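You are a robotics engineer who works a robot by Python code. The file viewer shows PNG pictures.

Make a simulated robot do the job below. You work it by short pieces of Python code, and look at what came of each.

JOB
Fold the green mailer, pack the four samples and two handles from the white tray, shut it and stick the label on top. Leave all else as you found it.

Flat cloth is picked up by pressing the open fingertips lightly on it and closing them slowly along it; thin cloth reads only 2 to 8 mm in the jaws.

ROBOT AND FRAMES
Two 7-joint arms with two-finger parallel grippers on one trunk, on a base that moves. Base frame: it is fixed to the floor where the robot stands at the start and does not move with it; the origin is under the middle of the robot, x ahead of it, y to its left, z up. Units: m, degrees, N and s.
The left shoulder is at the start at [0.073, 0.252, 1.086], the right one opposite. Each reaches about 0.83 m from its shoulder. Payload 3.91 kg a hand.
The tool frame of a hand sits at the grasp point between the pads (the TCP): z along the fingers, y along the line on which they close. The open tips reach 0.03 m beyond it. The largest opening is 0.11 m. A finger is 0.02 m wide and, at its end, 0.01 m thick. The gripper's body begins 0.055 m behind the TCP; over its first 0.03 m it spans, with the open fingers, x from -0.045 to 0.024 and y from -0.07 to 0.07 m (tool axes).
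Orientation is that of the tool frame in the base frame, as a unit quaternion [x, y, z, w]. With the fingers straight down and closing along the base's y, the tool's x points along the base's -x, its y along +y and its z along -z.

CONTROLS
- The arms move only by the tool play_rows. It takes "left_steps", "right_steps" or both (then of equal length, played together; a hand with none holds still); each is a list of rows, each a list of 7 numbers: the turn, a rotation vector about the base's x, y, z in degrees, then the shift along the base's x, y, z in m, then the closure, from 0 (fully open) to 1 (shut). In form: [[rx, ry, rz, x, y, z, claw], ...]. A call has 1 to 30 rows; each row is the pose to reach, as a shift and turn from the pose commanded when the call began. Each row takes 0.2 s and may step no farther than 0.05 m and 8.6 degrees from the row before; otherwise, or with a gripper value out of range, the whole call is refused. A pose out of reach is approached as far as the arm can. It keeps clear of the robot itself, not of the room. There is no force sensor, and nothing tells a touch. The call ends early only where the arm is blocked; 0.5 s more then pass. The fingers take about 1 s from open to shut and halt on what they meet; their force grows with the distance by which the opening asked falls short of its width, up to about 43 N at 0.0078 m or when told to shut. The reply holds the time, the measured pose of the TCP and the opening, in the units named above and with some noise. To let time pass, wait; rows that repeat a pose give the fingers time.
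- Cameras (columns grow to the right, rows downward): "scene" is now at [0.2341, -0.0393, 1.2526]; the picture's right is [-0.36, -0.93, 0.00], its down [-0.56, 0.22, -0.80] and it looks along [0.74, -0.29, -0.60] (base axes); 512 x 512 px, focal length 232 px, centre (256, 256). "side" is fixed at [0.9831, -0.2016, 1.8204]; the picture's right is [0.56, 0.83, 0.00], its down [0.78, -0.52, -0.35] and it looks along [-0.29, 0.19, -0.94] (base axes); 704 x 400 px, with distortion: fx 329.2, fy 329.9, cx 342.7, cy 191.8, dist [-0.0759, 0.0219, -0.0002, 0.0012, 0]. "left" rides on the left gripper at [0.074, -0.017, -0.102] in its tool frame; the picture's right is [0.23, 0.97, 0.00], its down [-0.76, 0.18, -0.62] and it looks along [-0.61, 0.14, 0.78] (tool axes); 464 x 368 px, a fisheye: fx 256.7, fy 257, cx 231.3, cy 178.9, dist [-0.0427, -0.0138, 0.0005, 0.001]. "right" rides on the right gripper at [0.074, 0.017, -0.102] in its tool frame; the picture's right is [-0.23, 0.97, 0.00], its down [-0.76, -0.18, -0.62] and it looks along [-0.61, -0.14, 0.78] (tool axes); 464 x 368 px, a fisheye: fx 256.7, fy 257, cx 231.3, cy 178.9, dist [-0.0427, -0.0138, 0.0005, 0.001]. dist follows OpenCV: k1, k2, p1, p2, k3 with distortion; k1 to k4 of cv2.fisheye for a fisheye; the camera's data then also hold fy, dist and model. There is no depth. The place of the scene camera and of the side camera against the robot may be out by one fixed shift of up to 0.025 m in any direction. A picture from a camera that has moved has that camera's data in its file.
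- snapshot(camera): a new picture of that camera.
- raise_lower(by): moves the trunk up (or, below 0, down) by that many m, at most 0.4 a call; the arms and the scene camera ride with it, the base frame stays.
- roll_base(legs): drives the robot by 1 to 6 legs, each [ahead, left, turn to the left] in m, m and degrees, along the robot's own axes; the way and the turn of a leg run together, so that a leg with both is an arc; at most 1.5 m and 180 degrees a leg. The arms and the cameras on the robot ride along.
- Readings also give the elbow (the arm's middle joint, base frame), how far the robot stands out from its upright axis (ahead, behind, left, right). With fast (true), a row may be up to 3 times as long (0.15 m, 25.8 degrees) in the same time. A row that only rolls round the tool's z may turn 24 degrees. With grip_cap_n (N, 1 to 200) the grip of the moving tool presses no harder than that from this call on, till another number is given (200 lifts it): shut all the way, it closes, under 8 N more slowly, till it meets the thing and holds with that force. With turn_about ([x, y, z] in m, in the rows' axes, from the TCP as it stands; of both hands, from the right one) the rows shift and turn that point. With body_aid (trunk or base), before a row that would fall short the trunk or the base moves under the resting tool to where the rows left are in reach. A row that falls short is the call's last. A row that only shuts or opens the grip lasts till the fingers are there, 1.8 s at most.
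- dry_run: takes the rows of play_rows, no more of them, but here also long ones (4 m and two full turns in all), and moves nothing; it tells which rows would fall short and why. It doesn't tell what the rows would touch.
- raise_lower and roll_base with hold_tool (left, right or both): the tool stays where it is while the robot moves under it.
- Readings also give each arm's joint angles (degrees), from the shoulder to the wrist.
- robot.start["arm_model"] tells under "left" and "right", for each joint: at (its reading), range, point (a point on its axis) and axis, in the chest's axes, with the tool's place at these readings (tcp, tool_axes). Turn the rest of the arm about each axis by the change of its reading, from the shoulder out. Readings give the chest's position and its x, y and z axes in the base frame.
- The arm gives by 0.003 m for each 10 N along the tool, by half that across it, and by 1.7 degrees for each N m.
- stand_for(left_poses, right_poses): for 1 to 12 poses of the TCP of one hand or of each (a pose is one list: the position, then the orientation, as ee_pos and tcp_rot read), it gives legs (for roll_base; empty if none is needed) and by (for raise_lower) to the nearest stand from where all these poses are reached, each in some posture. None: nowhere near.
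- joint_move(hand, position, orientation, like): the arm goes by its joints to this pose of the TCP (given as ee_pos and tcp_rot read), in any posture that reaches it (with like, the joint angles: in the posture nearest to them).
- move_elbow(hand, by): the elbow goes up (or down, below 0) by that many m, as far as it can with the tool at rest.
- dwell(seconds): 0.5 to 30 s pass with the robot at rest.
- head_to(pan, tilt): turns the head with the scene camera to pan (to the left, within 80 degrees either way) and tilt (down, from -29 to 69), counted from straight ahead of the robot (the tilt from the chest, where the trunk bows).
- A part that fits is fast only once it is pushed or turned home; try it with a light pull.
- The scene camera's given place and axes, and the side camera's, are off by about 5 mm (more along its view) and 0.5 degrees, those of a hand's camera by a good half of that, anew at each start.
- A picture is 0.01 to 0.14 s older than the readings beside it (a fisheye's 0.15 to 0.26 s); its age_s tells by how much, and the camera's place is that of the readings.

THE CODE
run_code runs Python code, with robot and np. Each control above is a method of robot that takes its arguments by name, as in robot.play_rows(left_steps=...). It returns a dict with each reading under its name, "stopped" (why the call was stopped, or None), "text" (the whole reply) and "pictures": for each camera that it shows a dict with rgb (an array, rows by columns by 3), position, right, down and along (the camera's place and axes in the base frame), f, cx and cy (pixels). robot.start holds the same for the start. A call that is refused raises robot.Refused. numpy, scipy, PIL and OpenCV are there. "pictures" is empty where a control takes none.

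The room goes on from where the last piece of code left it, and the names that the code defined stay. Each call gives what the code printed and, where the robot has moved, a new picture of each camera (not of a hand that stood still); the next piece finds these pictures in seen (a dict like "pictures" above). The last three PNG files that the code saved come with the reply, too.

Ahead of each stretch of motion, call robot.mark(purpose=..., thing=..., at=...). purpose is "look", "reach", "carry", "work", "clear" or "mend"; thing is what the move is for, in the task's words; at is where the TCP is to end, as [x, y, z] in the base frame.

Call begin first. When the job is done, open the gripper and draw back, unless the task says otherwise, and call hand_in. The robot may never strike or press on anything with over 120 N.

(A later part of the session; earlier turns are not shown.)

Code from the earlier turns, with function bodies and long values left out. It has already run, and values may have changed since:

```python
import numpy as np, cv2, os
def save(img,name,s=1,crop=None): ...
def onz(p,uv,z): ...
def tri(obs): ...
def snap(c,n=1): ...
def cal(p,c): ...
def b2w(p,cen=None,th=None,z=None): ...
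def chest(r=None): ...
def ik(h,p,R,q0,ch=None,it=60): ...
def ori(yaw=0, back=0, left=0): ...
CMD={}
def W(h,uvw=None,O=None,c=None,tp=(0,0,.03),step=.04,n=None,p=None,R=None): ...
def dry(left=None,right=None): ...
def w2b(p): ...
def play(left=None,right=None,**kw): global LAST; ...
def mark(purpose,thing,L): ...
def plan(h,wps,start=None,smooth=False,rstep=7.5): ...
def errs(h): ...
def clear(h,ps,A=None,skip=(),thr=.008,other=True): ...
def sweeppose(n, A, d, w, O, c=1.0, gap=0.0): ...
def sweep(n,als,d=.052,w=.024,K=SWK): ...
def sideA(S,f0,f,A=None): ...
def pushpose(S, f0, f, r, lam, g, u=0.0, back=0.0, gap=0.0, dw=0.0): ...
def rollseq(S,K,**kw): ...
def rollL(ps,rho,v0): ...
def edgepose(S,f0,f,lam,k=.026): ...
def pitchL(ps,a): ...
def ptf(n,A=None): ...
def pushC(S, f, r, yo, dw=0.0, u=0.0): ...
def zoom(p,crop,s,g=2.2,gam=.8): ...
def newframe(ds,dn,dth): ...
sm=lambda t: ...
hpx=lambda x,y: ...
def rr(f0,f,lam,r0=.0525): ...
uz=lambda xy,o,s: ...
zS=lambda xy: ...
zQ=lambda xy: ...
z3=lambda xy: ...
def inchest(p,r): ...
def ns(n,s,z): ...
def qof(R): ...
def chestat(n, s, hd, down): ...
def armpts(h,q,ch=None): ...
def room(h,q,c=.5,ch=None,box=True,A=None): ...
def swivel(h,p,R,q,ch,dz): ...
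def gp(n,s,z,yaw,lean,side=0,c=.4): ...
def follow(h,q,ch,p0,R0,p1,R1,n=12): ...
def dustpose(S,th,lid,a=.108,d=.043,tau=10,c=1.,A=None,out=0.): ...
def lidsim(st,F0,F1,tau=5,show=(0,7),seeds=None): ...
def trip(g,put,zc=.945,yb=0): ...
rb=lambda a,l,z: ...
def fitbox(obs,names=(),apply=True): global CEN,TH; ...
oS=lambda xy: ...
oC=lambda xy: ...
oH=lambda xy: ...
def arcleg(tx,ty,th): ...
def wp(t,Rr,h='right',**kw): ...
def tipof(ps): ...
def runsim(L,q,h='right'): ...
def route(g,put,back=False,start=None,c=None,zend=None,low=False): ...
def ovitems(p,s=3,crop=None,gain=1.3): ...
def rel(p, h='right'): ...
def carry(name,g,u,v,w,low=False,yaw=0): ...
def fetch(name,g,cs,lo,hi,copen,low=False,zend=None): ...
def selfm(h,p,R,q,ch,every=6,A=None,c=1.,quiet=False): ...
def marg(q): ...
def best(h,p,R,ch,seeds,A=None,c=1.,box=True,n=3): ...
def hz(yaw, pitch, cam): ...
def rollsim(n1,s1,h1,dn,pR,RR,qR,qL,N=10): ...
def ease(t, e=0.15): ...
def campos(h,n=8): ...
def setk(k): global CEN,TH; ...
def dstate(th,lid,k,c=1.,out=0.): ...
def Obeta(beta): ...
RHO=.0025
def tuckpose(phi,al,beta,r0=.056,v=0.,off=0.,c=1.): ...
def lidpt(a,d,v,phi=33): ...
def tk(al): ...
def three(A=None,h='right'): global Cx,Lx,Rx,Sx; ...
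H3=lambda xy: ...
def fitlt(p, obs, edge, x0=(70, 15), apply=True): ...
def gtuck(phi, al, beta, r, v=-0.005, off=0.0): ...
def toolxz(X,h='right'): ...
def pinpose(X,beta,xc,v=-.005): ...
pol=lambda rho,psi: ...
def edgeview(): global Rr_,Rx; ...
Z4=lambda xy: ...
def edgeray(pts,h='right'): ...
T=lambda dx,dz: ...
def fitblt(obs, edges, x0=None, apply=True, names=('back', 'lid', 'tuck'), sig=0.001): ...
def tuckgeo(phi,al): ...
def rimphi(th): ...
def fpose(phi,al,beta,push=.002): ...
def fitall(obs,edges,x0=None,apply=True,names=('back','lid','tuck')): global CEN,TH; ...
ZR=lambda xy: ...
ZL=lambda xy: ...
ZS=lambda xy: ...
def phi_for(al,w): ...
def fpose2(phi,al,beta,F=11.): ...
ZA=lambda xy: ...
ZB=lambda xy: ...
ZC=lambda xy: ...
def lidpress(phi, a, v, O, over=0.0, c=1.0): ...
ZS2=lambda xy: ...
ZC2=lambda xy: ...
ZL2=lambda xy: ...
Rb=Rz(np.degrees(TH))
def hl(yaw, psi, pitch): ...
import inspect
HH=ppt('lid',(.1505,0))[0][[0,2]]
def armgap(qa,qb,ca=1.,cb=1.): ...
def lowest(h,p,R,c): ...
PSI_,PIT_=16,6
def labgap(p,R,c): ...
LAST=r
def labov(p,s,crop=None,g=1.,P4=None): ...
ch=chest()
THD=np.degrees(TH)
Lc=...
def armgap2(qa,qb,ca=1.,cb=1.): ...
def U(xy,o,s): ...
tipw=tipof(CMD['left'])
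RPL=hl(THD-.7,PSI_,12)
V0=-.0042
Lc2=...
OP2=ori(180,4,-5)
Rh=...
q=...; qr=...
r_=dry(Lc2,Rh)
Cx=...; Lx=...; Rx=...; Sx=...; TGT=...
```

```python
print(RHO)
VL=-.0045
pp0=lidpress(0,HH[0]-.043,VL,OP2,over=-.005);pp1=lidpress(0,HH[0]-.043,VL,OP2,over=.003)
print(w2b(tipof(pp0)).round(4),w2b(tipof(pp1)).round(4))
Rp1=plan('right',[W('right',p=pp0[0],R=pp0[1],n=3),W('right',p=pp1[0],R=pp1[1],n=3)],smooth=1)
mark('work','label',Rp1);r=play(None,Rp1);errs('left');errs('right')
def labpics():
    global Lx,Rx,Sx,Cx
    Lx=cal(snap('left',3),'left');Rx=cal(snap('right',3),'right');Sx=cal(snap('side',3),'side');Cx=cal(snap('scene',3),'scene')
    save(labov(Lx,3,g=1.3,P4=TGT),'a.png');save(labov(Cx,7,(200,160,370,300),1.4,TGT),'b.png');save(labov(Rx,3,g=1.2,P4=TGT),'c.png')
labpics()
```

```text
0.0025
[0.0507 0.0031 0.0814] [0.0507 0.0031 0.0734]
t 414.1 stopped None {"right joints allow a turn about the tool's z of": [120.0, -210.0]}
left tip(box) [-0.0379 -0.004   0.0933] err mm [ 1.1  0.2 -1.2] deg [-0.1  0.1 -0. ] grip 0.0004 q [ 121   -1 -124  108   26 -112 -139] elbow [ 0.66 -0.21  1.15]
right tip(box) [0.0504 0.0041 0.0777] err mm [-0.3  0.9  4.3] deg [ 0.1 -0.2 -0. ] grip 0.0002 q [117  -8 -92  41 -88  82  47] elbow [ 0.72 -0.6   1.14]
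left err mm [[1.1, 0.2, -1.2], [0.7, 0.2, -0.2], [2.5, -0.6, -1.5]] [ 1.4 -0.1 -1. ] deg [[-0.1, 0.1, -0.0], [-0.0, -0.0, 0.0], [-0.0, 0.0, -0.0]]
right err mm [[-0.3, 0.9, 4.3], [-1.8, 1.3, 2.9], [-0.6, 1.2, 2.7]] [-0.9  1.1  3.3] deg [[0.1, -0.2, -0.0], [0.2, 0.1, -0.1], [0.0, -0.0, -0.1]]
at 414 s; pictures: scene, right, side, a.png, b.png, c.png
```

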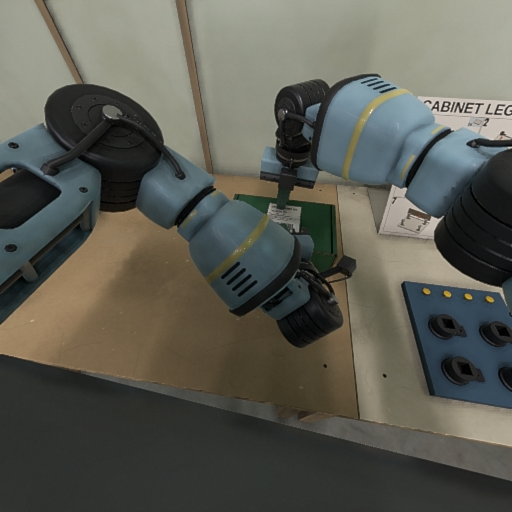

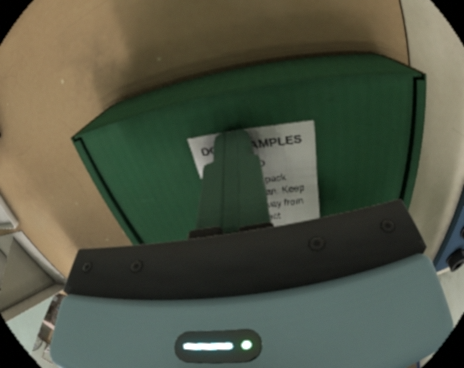

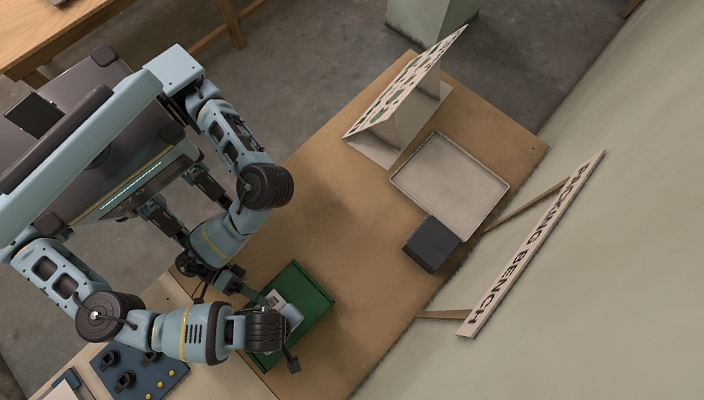

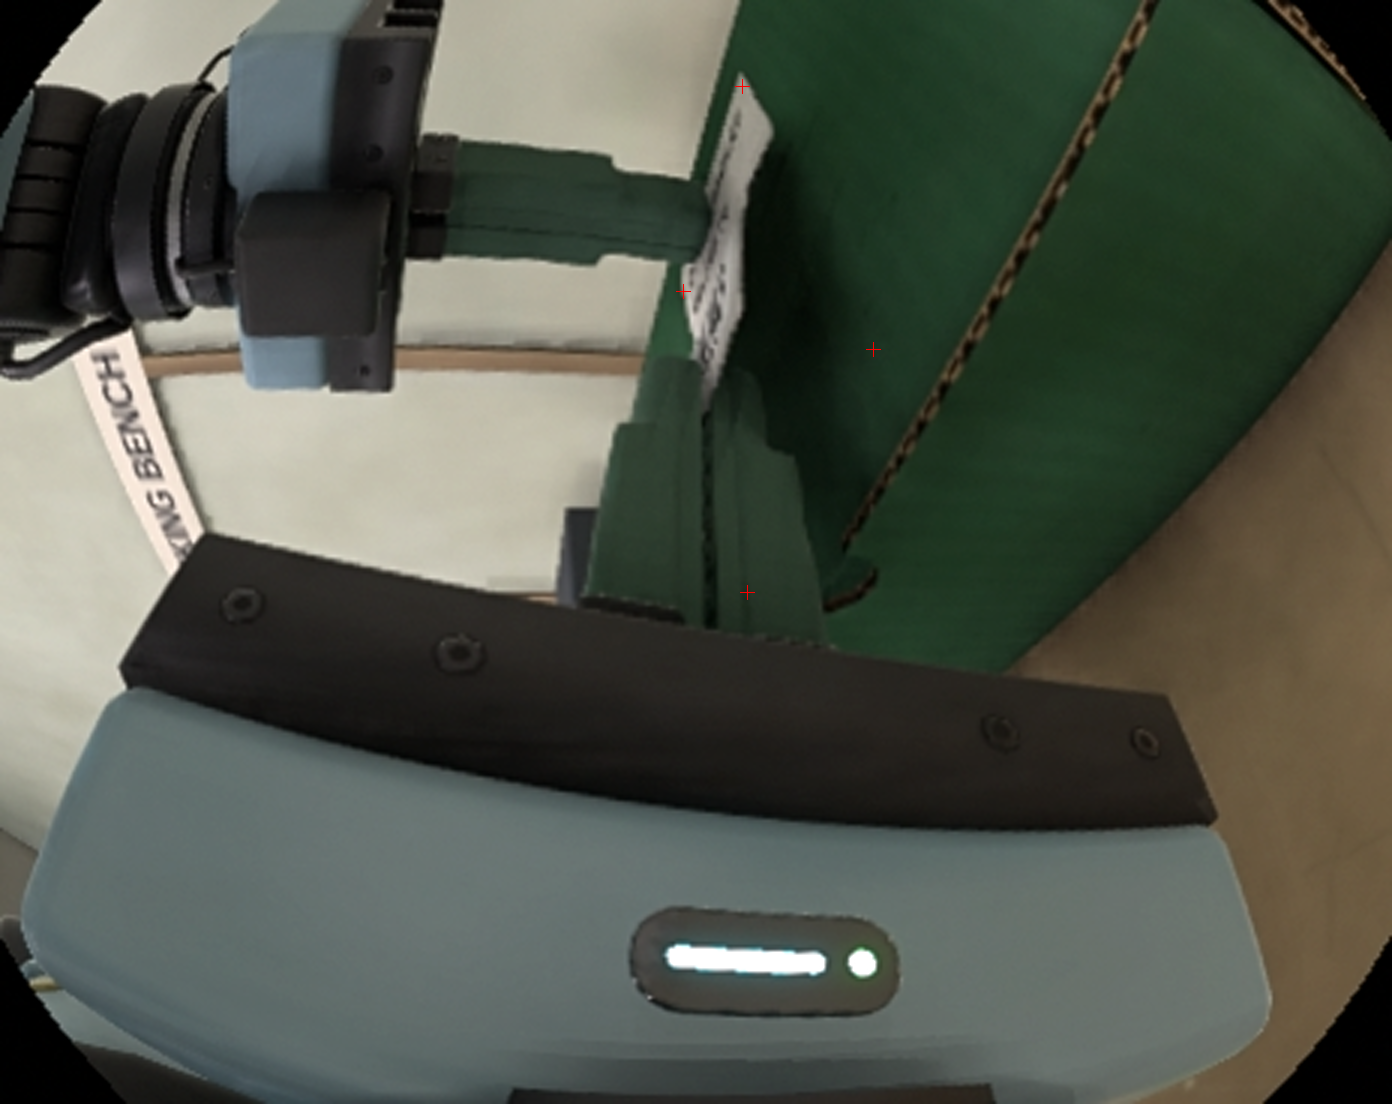

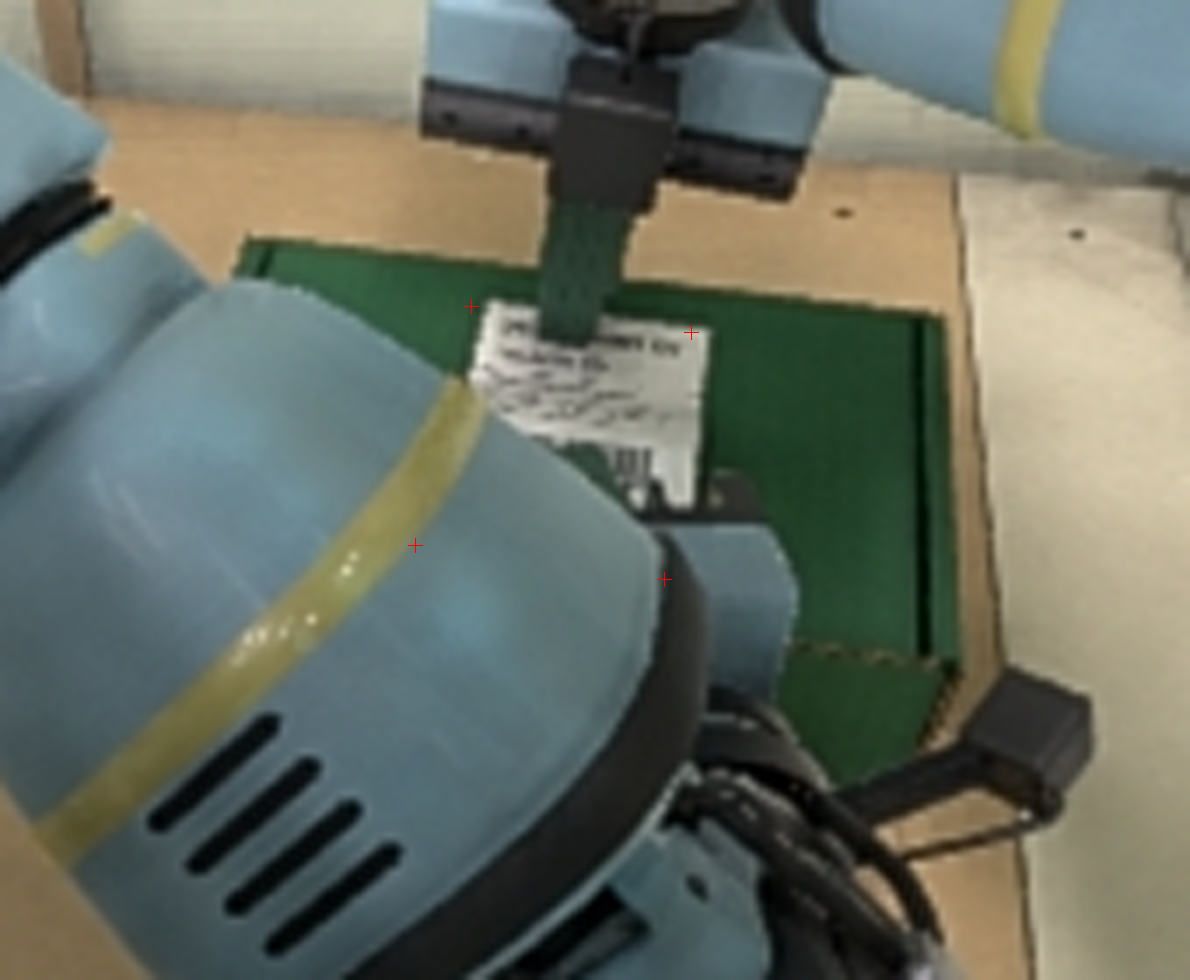

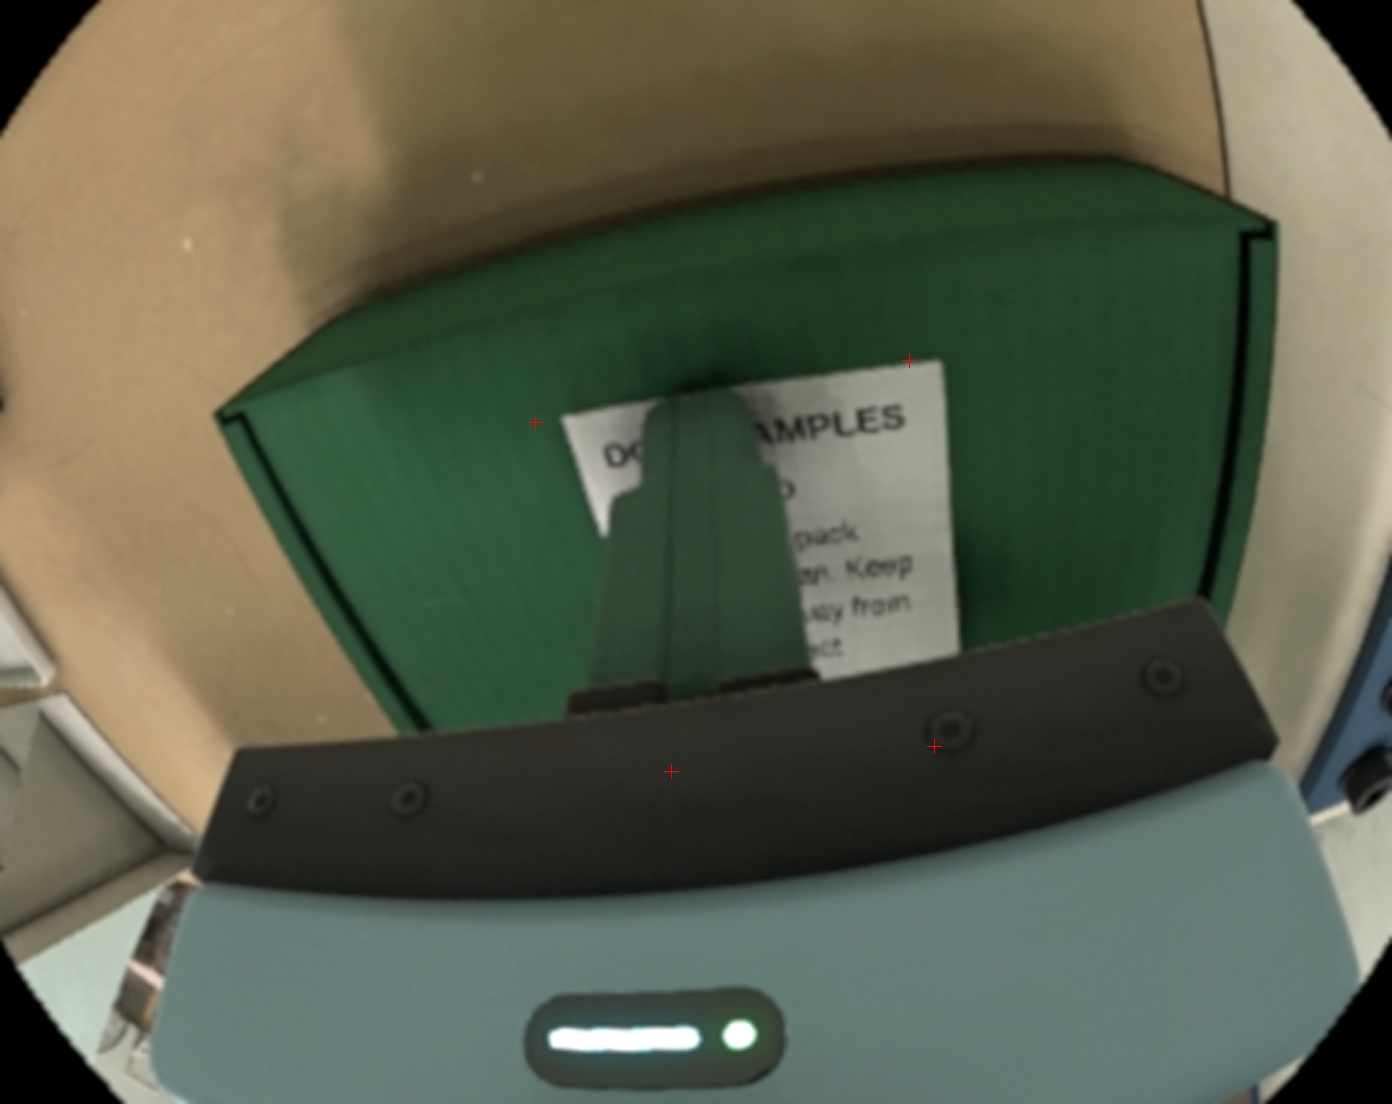

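```python
pl,Rl,_=CMD['left'];zl=Rl[:,2]
Lo=[[pl,Rl,.93]]
Lo+=plan('left',[W('left',p=pl-.034*zl+[0,0,.001],R=Rl,c=.93,n=4),W('left',p=pl-.052*zl+Rb@[0,.03,.02],R=Rl,c=.75,n=3),wp(b2w((-.095,.20,.17)),hl(THD-8,PSI_,16),'left',c=0.,n=7)],start=Lo[0],smooth=1)
q=np.array(LAST['left_joint angles']);qr=np.array(LAST['right_joint angles']);ch=chest()
for i,a_ in enumerate(Lo):
    q,e=ik('left',a_[0],a_[1],q,ch)
    print(i,w2b(tipof(a_)).round(3),round(a_[2],2),q.round(0),round(e,4),armgap(q,qr,a_[2]),{k:v for k,v in room('left',q,a_[2]).items() if v<.1},clear('left',a_,thr=.008))
r_=dry(Lo)
```

```text
0 [-0.039 -0.004  0.095] 0.93 [ 121.   -1. -124.  109.   26. -112. -139.] 0.0 0.064 {'torso': 0.076} {'fing+1/front': 7, 'tip+1/lid': 5, 'fing+1/lid': 5, 'fing+1/tuck': 5}
1 [-0.047 -0.006  0.096] 0.93 [ 121.   -1. -124.  110.   26. -114. -139.] 0.0001 0.066 {'torso': 0.075} {'fing+1/front': 7, 'tip+1/lid': 7, 'fing+1/lid': 7, 'fing+1/tuck': 5}
2 [-0.055 -0.009  0.098] 0.93 [ 121.   -2. -123.  111.   27. -115. -138.] 0.0001 0.069 {'torso': 0.074} {}
3 [-0.063 -0.011  0.1  ] 0.93 [ 124.   -4. -125.  112.   30. -115. -135.] 0.0 0.072 {'torso': 0.067} {}
4 [-0.07  -0.011  0.104] 0.93 [ 126.   -5. -126.  113.   34. -115. -132.] 0.0 0.075 {'torso': 0.063} {}
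5 [-0.077 -0.005  0.11 ] 0.87 [ 128.   -6. -127.  115.   36. -115. -130.] 0.0 0.074 {'torso': 0.06} {}
6 [-0.082  0.004  0.117] 0.81 [ 130.   -6. -127.  118.   38. -115. -128.] 0.0 0.074 {'torso': 0.059} {}
7 [-0.087  0.017  0.125] 0.75 [ 133.   -4. -128.  121.   39. -115. -126.] 0.0 0.075 {'torso': 0.061} {}
8 [-0.089  0.039  0.131] 0.64 [ 135.   -1. -129.  126.   38. -114. -125.] 0.0 0.074 {'torso': 0.069} {}
9 [-0.09   0.066  0.138] 0.54 [ 137.    3. -131.  131.   36. -113. -125.] 0.0 0.082 {'torso': 0.08} {}
10 [-0.091  0.093  0.144] 0.43 [ 140.    8. -134.  136.   33. -111. -125.] 0.0 0.096 {'torso': 0.077} {}
11 [-0.092  0.119  0.151] 0.32 [ 143.   12. -138.  140.   30. -108. -125.] 0.0 0.107 {'torso': 0.071} {}
12 [-0.093  0.146  0.157] 0.21 [ 146.   17. -142.  144.   25. -105. -126.] 0.0001 0.121 {'torso': 0.065} {}
13 [-0.094  0.173  0.164] 0.11 [ 150.   20. -147.  144.   22. -100. -126.] 0.0153 0.128 {'torso': 0.072} {}
14 [-0.095  0.2    0.17 ] 0.0 [ 149.   31. -147.  144.   15.  -97. -135.] 0.0278 0.141 {'torso': 0.091} {}
dry 15 rows: left hand would fall short: row 14, 15 (row 14: joint 4 at its end (1 is at the shoulder); short by 0.027 m and 1.0 degrees; the last pose is in reach with the trunk moved by 0.05 m; with body_aid the robot looks for a place from which the rows are in reach)
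at 414 s; pictures: scene, side
```

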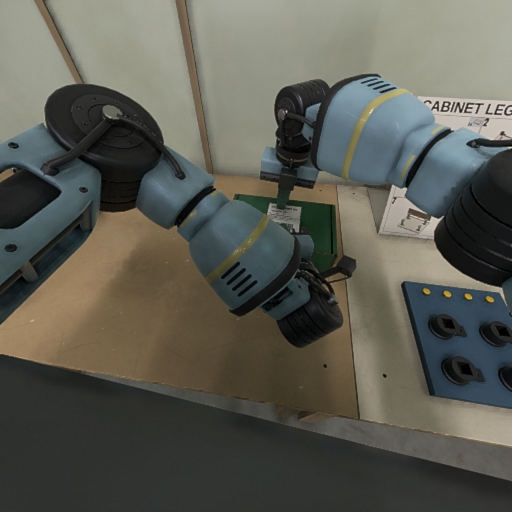

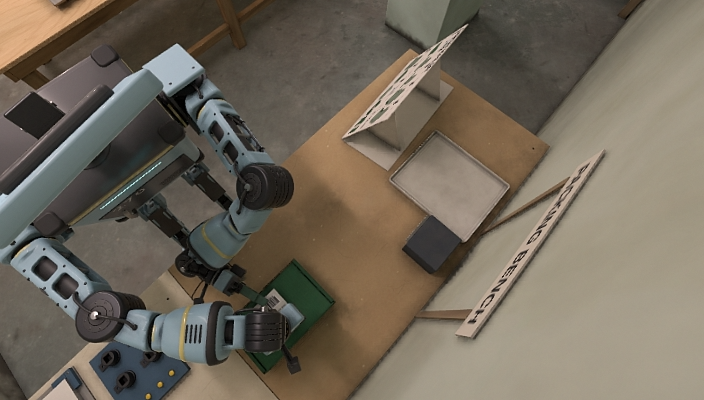

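```python
Lo=[[pl,Rl,.93]]
Lo+=plan('left',[W('left',p=pl-.030*zl+[0,0,.001],R=Rl,c=.93,n=4),W('left',p=pl-.040*zl+Rb@[0,.03,.02],R=Rl,c=.78,n=3),wp(b2w((-.045,.27,.16)),hl(THD-22,PSI_,14),'left',c=0.,n=9)],start=Lo[0],smooth=1)
q=np.array(LAST['left_joint angles'])
for i,a_ in enumerate(Lo):
    q,e=ik('left',a_[0],a_[1],q,ch)
    print(i,w2b(tipof(a_)).round(3),round(a_[2],2),q.round(0),round(e,4),armgap(q,qr,a_[2]),{k:v for k,v in room('left',q,a_[2]).items() if v<.12},clear('left',a_,thr=.012))
r_=dry(Lo)
```

```text
0 [-0.039 -0.004  0.095] 0.93 [ 121.   -1. -124.  109.   26. -112. -139.] 0.0 0.064 {'torso': 0.076} {'fing+1/front': 7, 'tip+1/lid': 5, 'fing+1/lid': 5, 'tip+1/tuck': 11, 'fing+1/tuck': 5}
1 [-0.046 -0.006  0.096] 0.93 [ 121.   -1. -124.  110.   26. -113. -139.] 0.0001 0.066 {'torso': 0.076} {'fing+1/front': 7, 'tip+1/lid': 7, 'fing+1/lid': 7, 'tip+1/tuck': 11, 'fing+1/tuck': 5}
2 [-0.053 -0.008  0.098] 0.93 [ 121.   -2. -123.  111.   26. -115. -138.] 0.0001 0.068 {'torso': 0.075} {'fing+1/front': 10, 'tip+1/lid': 9, 'fing+1/lid': 12, 'tip+1/tuck': 11, 'fing+1/tuck': 9}
3 [-0.06 -0.01  0.1 ] 0.93 [ 123.   -3. -124.  111.   29. -115. -136.] 0.0 0.071 {'torso': 0.07} {'tip+1/lid': 10, 'tip+1/tuck': 11}
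4 [-0.066 -0.009  0.103] 0.93 [ 125.   -4. -125.  113.   32. -115. -133.] 0.0 0.073 {'torso': 0.065} {}
5 [-0.07  -0.003  0.108] 0.88 [ 127.   -4. -126.  115.   34. -115. -132.] 0.0 0.071 {'torso': 0.064} {}
6 [-0.074  0.006  0.115] 0.83 [ 129.   -3. -127.  117.   35. -115. -130.] 0.0002 0.068 {'torso': 0.065} {}
7 [-0.075  0.02   0.122] 0.78 [ 130.   -2. -127.  120.   35. -115. -129.] 0.0 0.065 {'torso': 0.068} {}
8 [-0.073  0.044  0.127] 0.69 [ 133.    3. -130.  125.   32. -113. -129.] 0.0 0.062 {'torso': 0.077} {}
9 [-0.069  0.072  0.131] 0.61 [ 136.    7. -134.  130.   28. -110. -129.] 0.0 0.071 {'torso': 0.09} {}
10 [-0.066  0.1    0.135] 0.52 [ 139.   12. -138.  134.   23. -106. -128.] 0.0 0.079 {'torso': 0.094} {}
11 [-0.062  0.129  0.139] 0.43 [ 142.   17. -143.  138.   17. -102. -129.] 0.0 0.09 {'torso': 0.095} {}
12 [-0.059  0.157  0.143] 0.35 [ 144.   26. -147.  140.    8.  -97. -133.] 0.0 0.108 {'torso': 0.101} {}
13 [-0.055  0.185  0.148] 0.26 [ 144.   38. -147.  142.   -1.  -91. -142.] 0.0002 0.129 {'torso': 0.114} {}
14 [-0.052  0.213  0.152] 0.17 [ 144.   51. -147.  142.   -8.  -81. -150.] 0.0002 0.153 {'torso': 0.116} {}
15 [-0.048  0.242  0.156] 0.09 [ 146.   63. -147.  141.  -11.  -70. -158.] 0.0 0.178 {} {}
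16 [-0.045  0.27   0.16 ] 0.0 [ 149.   74. -147.  139.  -13.  -57. -165.] 0.0 0.204 {} {}
dry 17 rows: every row is in reach
at 414 s; pictures: scene, side
```

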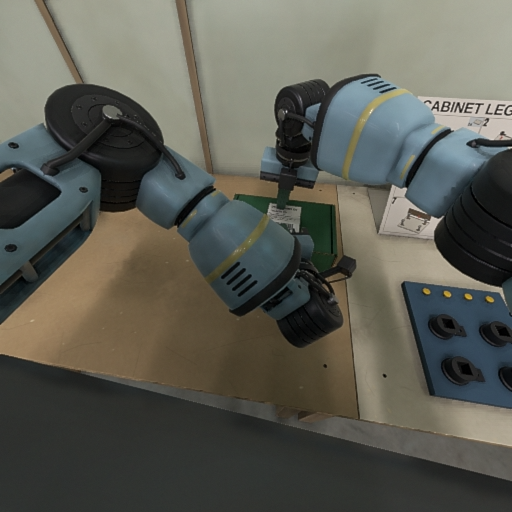

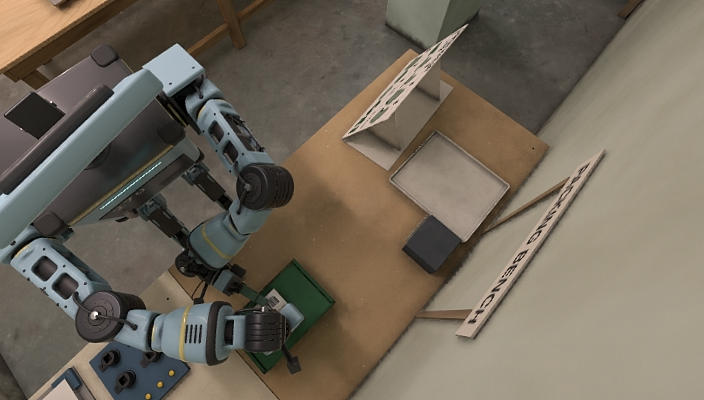

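```python
mark('clear','label',Lo);r=play(Lo[:7]);errs('left');errs('right');labpics()
```

```text
t 416.2 stopped None {"left joints allow a turn about the tool's z of": [50.0, -300.0]}
left tip(box) [-0.0729  0.006   0.1159] err mm [ 0.7 -0.   0.3] deg [-0.  -0.1 -0.1] grip 0.0184 q [ 128   -3 -126  117   34 -115 -131] elbow [ 0.66 -0.22  1.19]
right tip(box) [0.0504 0.0041 0.0777] err mm [-0.3  0.9  4.3] deg [ 0.1 -0.2 -0.1] grip 0.0002 q [116  -8 -92  40 -88  82  47] elbow [ 0.72 -0.6   1.14]
left err mm [[0.7, -0.0, 0.3], [0.9, -0.2, 1.4], [0.1, -0.9, 0.9]] [ 0.6 -0.4  0.8] deg [[-0.0, -0.1, -0.1], [-0.1, -0.2, -0.0], [-0.1, -0.2, -0.3]]
right err mm [[-0.3, 0.9, 4.3], [-1.9, 1.4, 2.9], [-2.4, 0.8, 2.8]] [-1.5  1.   3.3] deg [[0.1, -0.2, -0.1], [0.2, 0.0, -0.1], [0.1, -0.0, -0.1]]
at 416 s; pictures: scene, left, side, a.png, b.png, c.png
```

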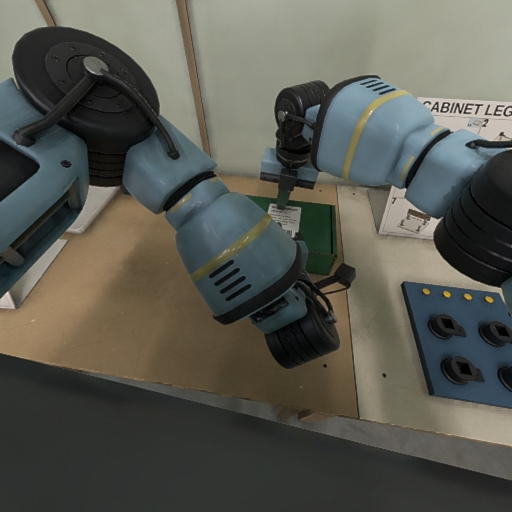

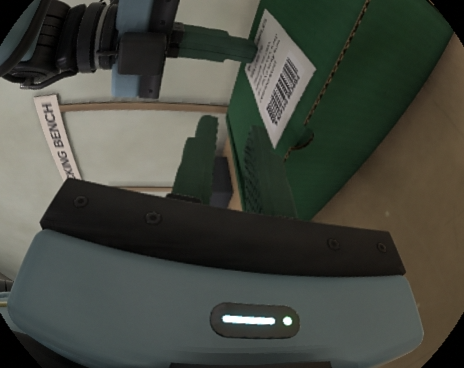

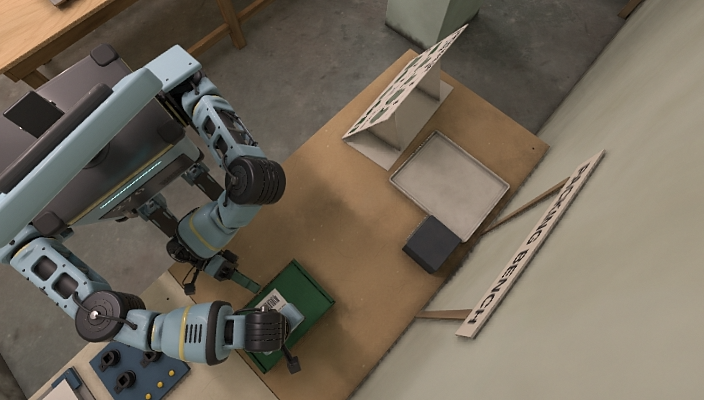

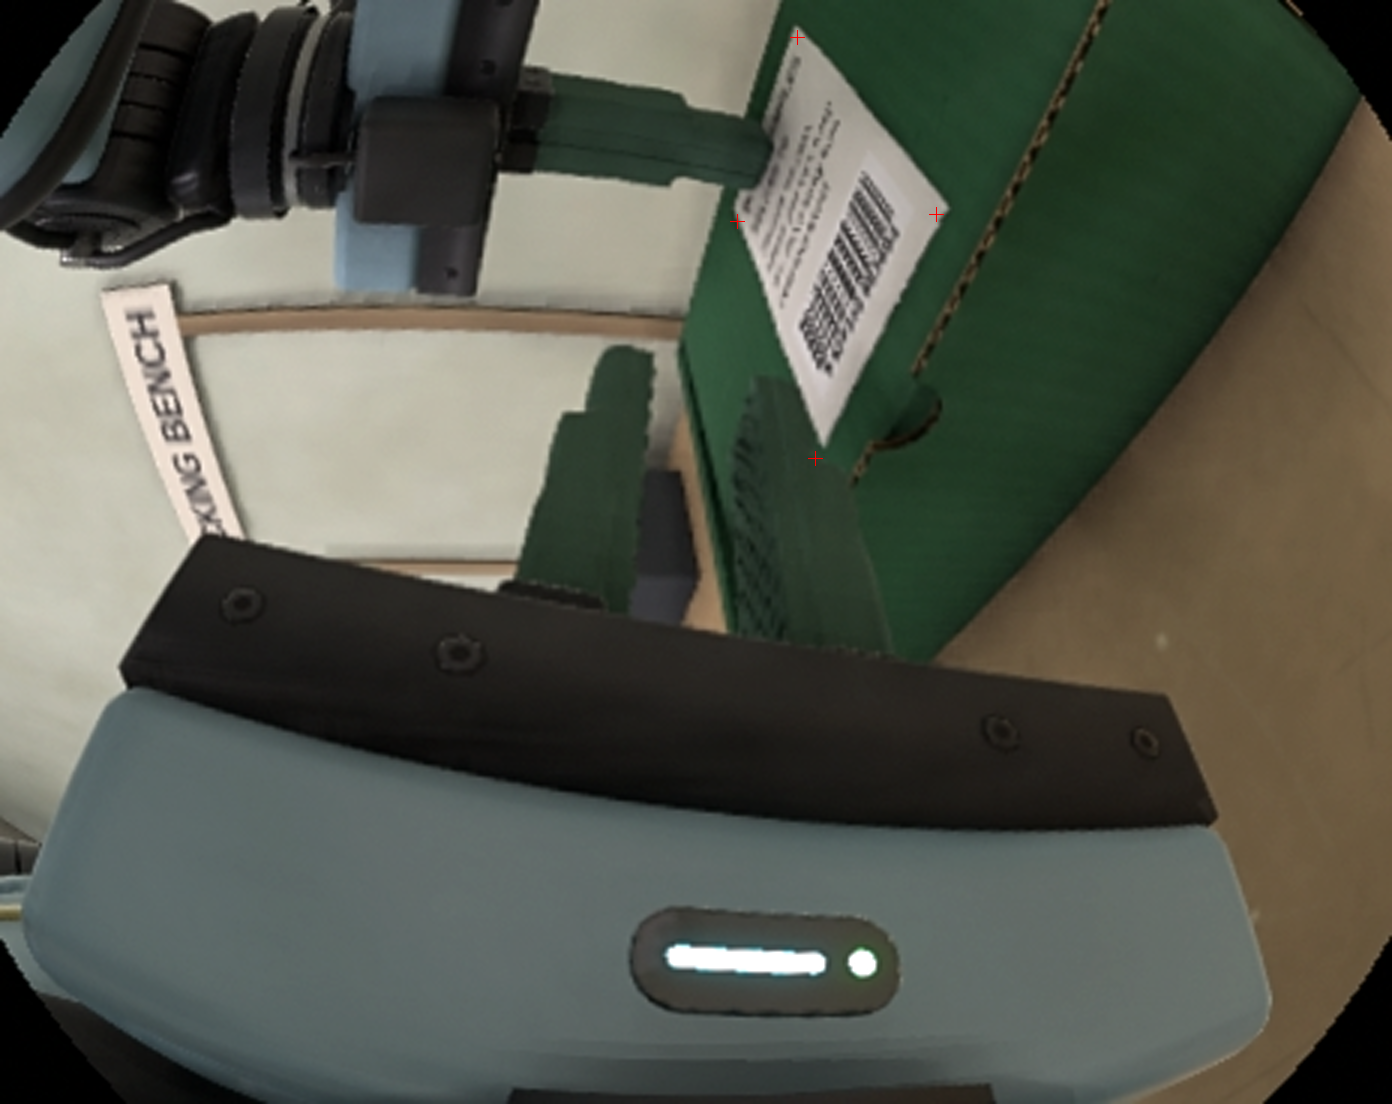

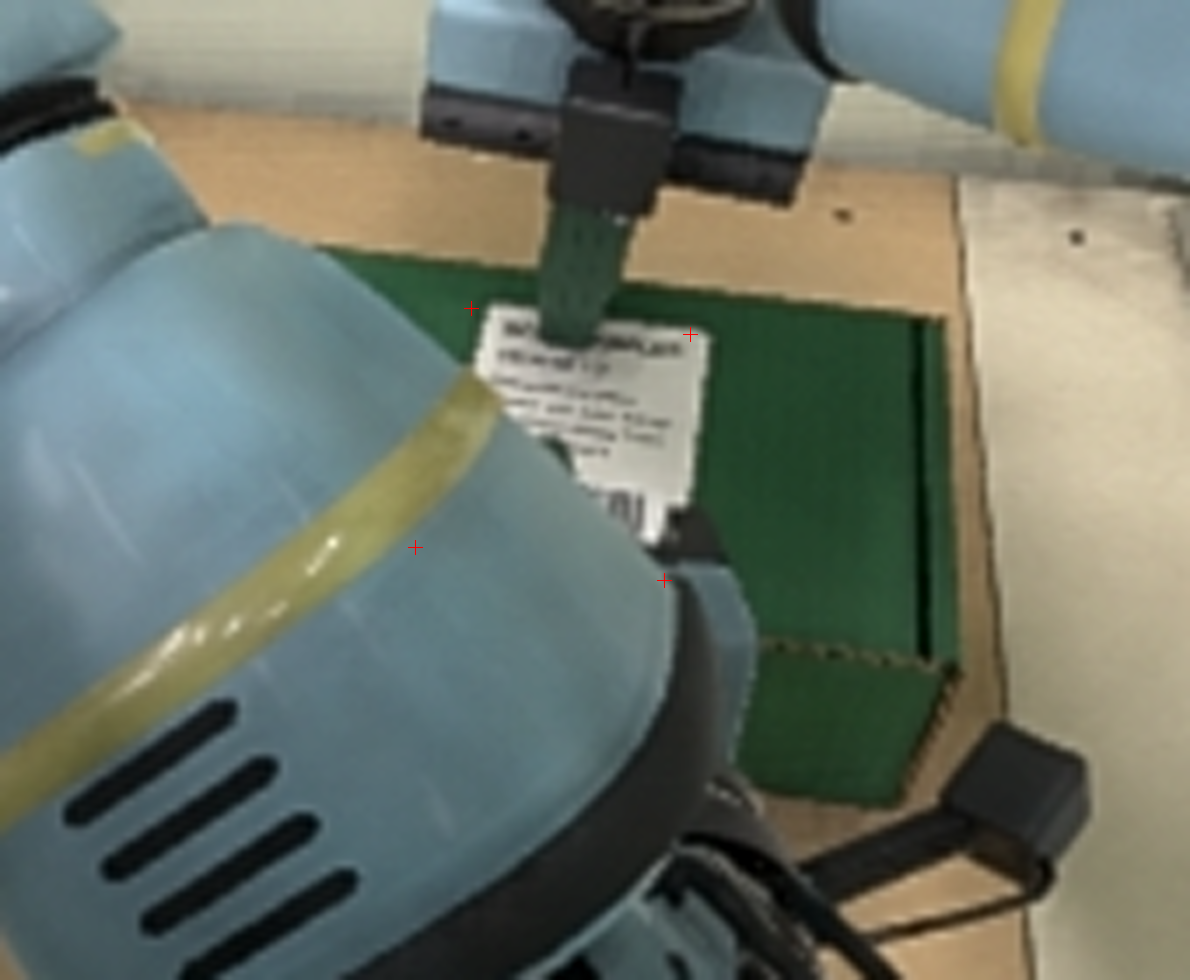

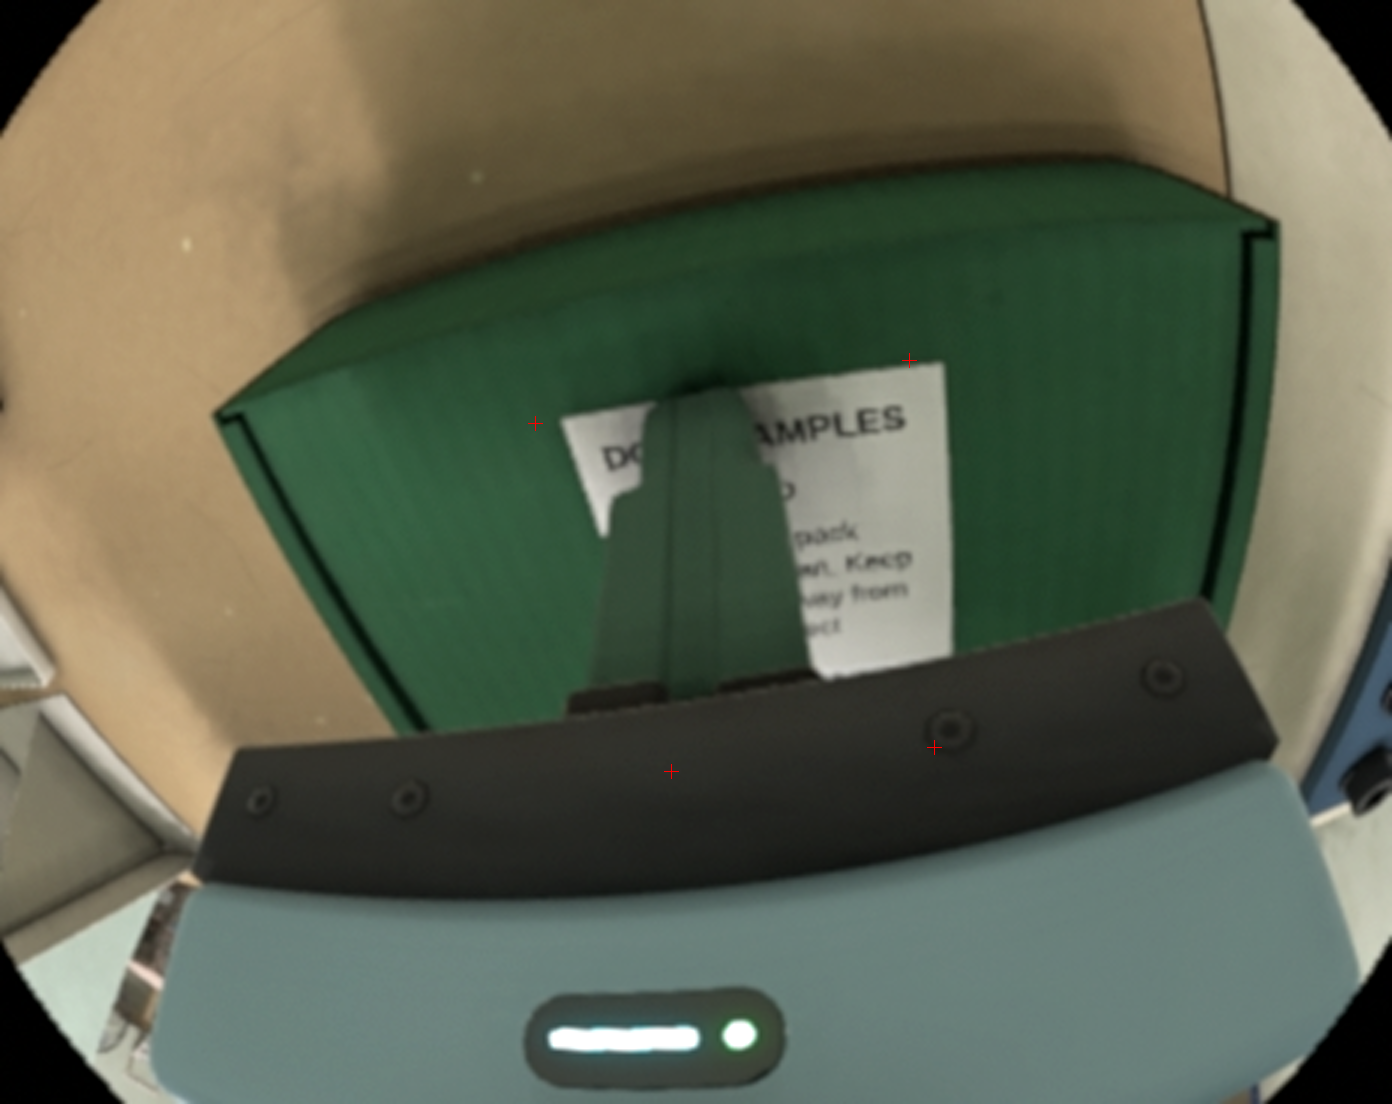

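```python
def lp_(u,over): return lidpress(0,HH[0]-u,VL,OP2,over=over)
Rd_=[];up_=.043
for u_ in(.017,-.010,-.040):
    Rd_+=[lp_(up_-.001,-.003),lp_((up_+u_)/2,-.007),lp_(u_+.001,-.003),lp_(u_,.002),lp_(u_,.0035),lp_(u_,.0035)];up_=u_
Lrest=Lo[7:]
q=np.array(LAST['left_joint angles']);qr=np.array(LAST['right_joint angles']);ch=chest();mg=[]
for i,b_ in enumerate(Rd_):
    a_=Lrest[min(i,len(Lrest)-1)]
    q,e=ik('left',a_[0],a_[1],q,ch);qr,e2=ik('right',b_[0],b_[1],qr,ch);mg.append(armgap(q,qr,a_[2]))
print(mg,qr.round(0))
r_=dry(Lrest,Rd_)
if 'every row is in reach' in r_['text'] and min(mg)>.035:
    mark('work','label',Rd_);r=play(Lrest,Rd_);errs('left');errs('right');labpics()
```

```text
[0.066, 0.055, 0.056, 0.057, 0.073, 0.096, 0.12, 0.144, 0.152, 0.174, 0.173, 0.173, 0.174, 0.164, 0.155, 0.154, 0.154, 0.154] [117.   4. -94.  73. -90.  81.  68.]
dry 18 rows: every row is in reach
t 419.9 stopped None {"left joints allow a turn about the tool's z of": [0.0, -350.0], "right joints allow a turn about the tool's z of": [100.0, -240.0]}
left tip(box) [-0.0441  0.2693  0.1596] err mm [ 0.9 -0.7 -0.5] deg [ 0.2 -0.2 -0.1] grip 0.11 q [ 150   73 -148  139  -13  -57 -164] elbow [0.38 0.1  1.18]
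right tip(box) [-0.0322  0.0038  0.0725] err mm [ 0.   0.6 -0.4] deg [ 0.1 -0.2 -0.1] grip 0.0002 q [118   5 -94  74 -90  81  68] elbow [ 0.74 -0.67  1.15]
left err mm [[0.9, -0.7, -0.5], [-0.7, 0.1, 0.3], [0.7, 0.2, 1.1]] [ 0.3 -0.2  0.3] deg [[0.2, -0.2, -0.1], [0.1, -0.1, 0.0], [0.1, -0.1, -0.1]]
right err mm [[0.0, 0.6, -0.4], [0.5, 0.5, 1.5], [-0.4, 0.9, 1.6]] [0.  0.6 0.9] deg [[0.1, -0.2, -0.1], [0.2, -0.1, -0.1], [0.1, -0.1, -0.3]]
at 420 s; pictures: scene, right, left, side, a.png, b.png, c.png
```

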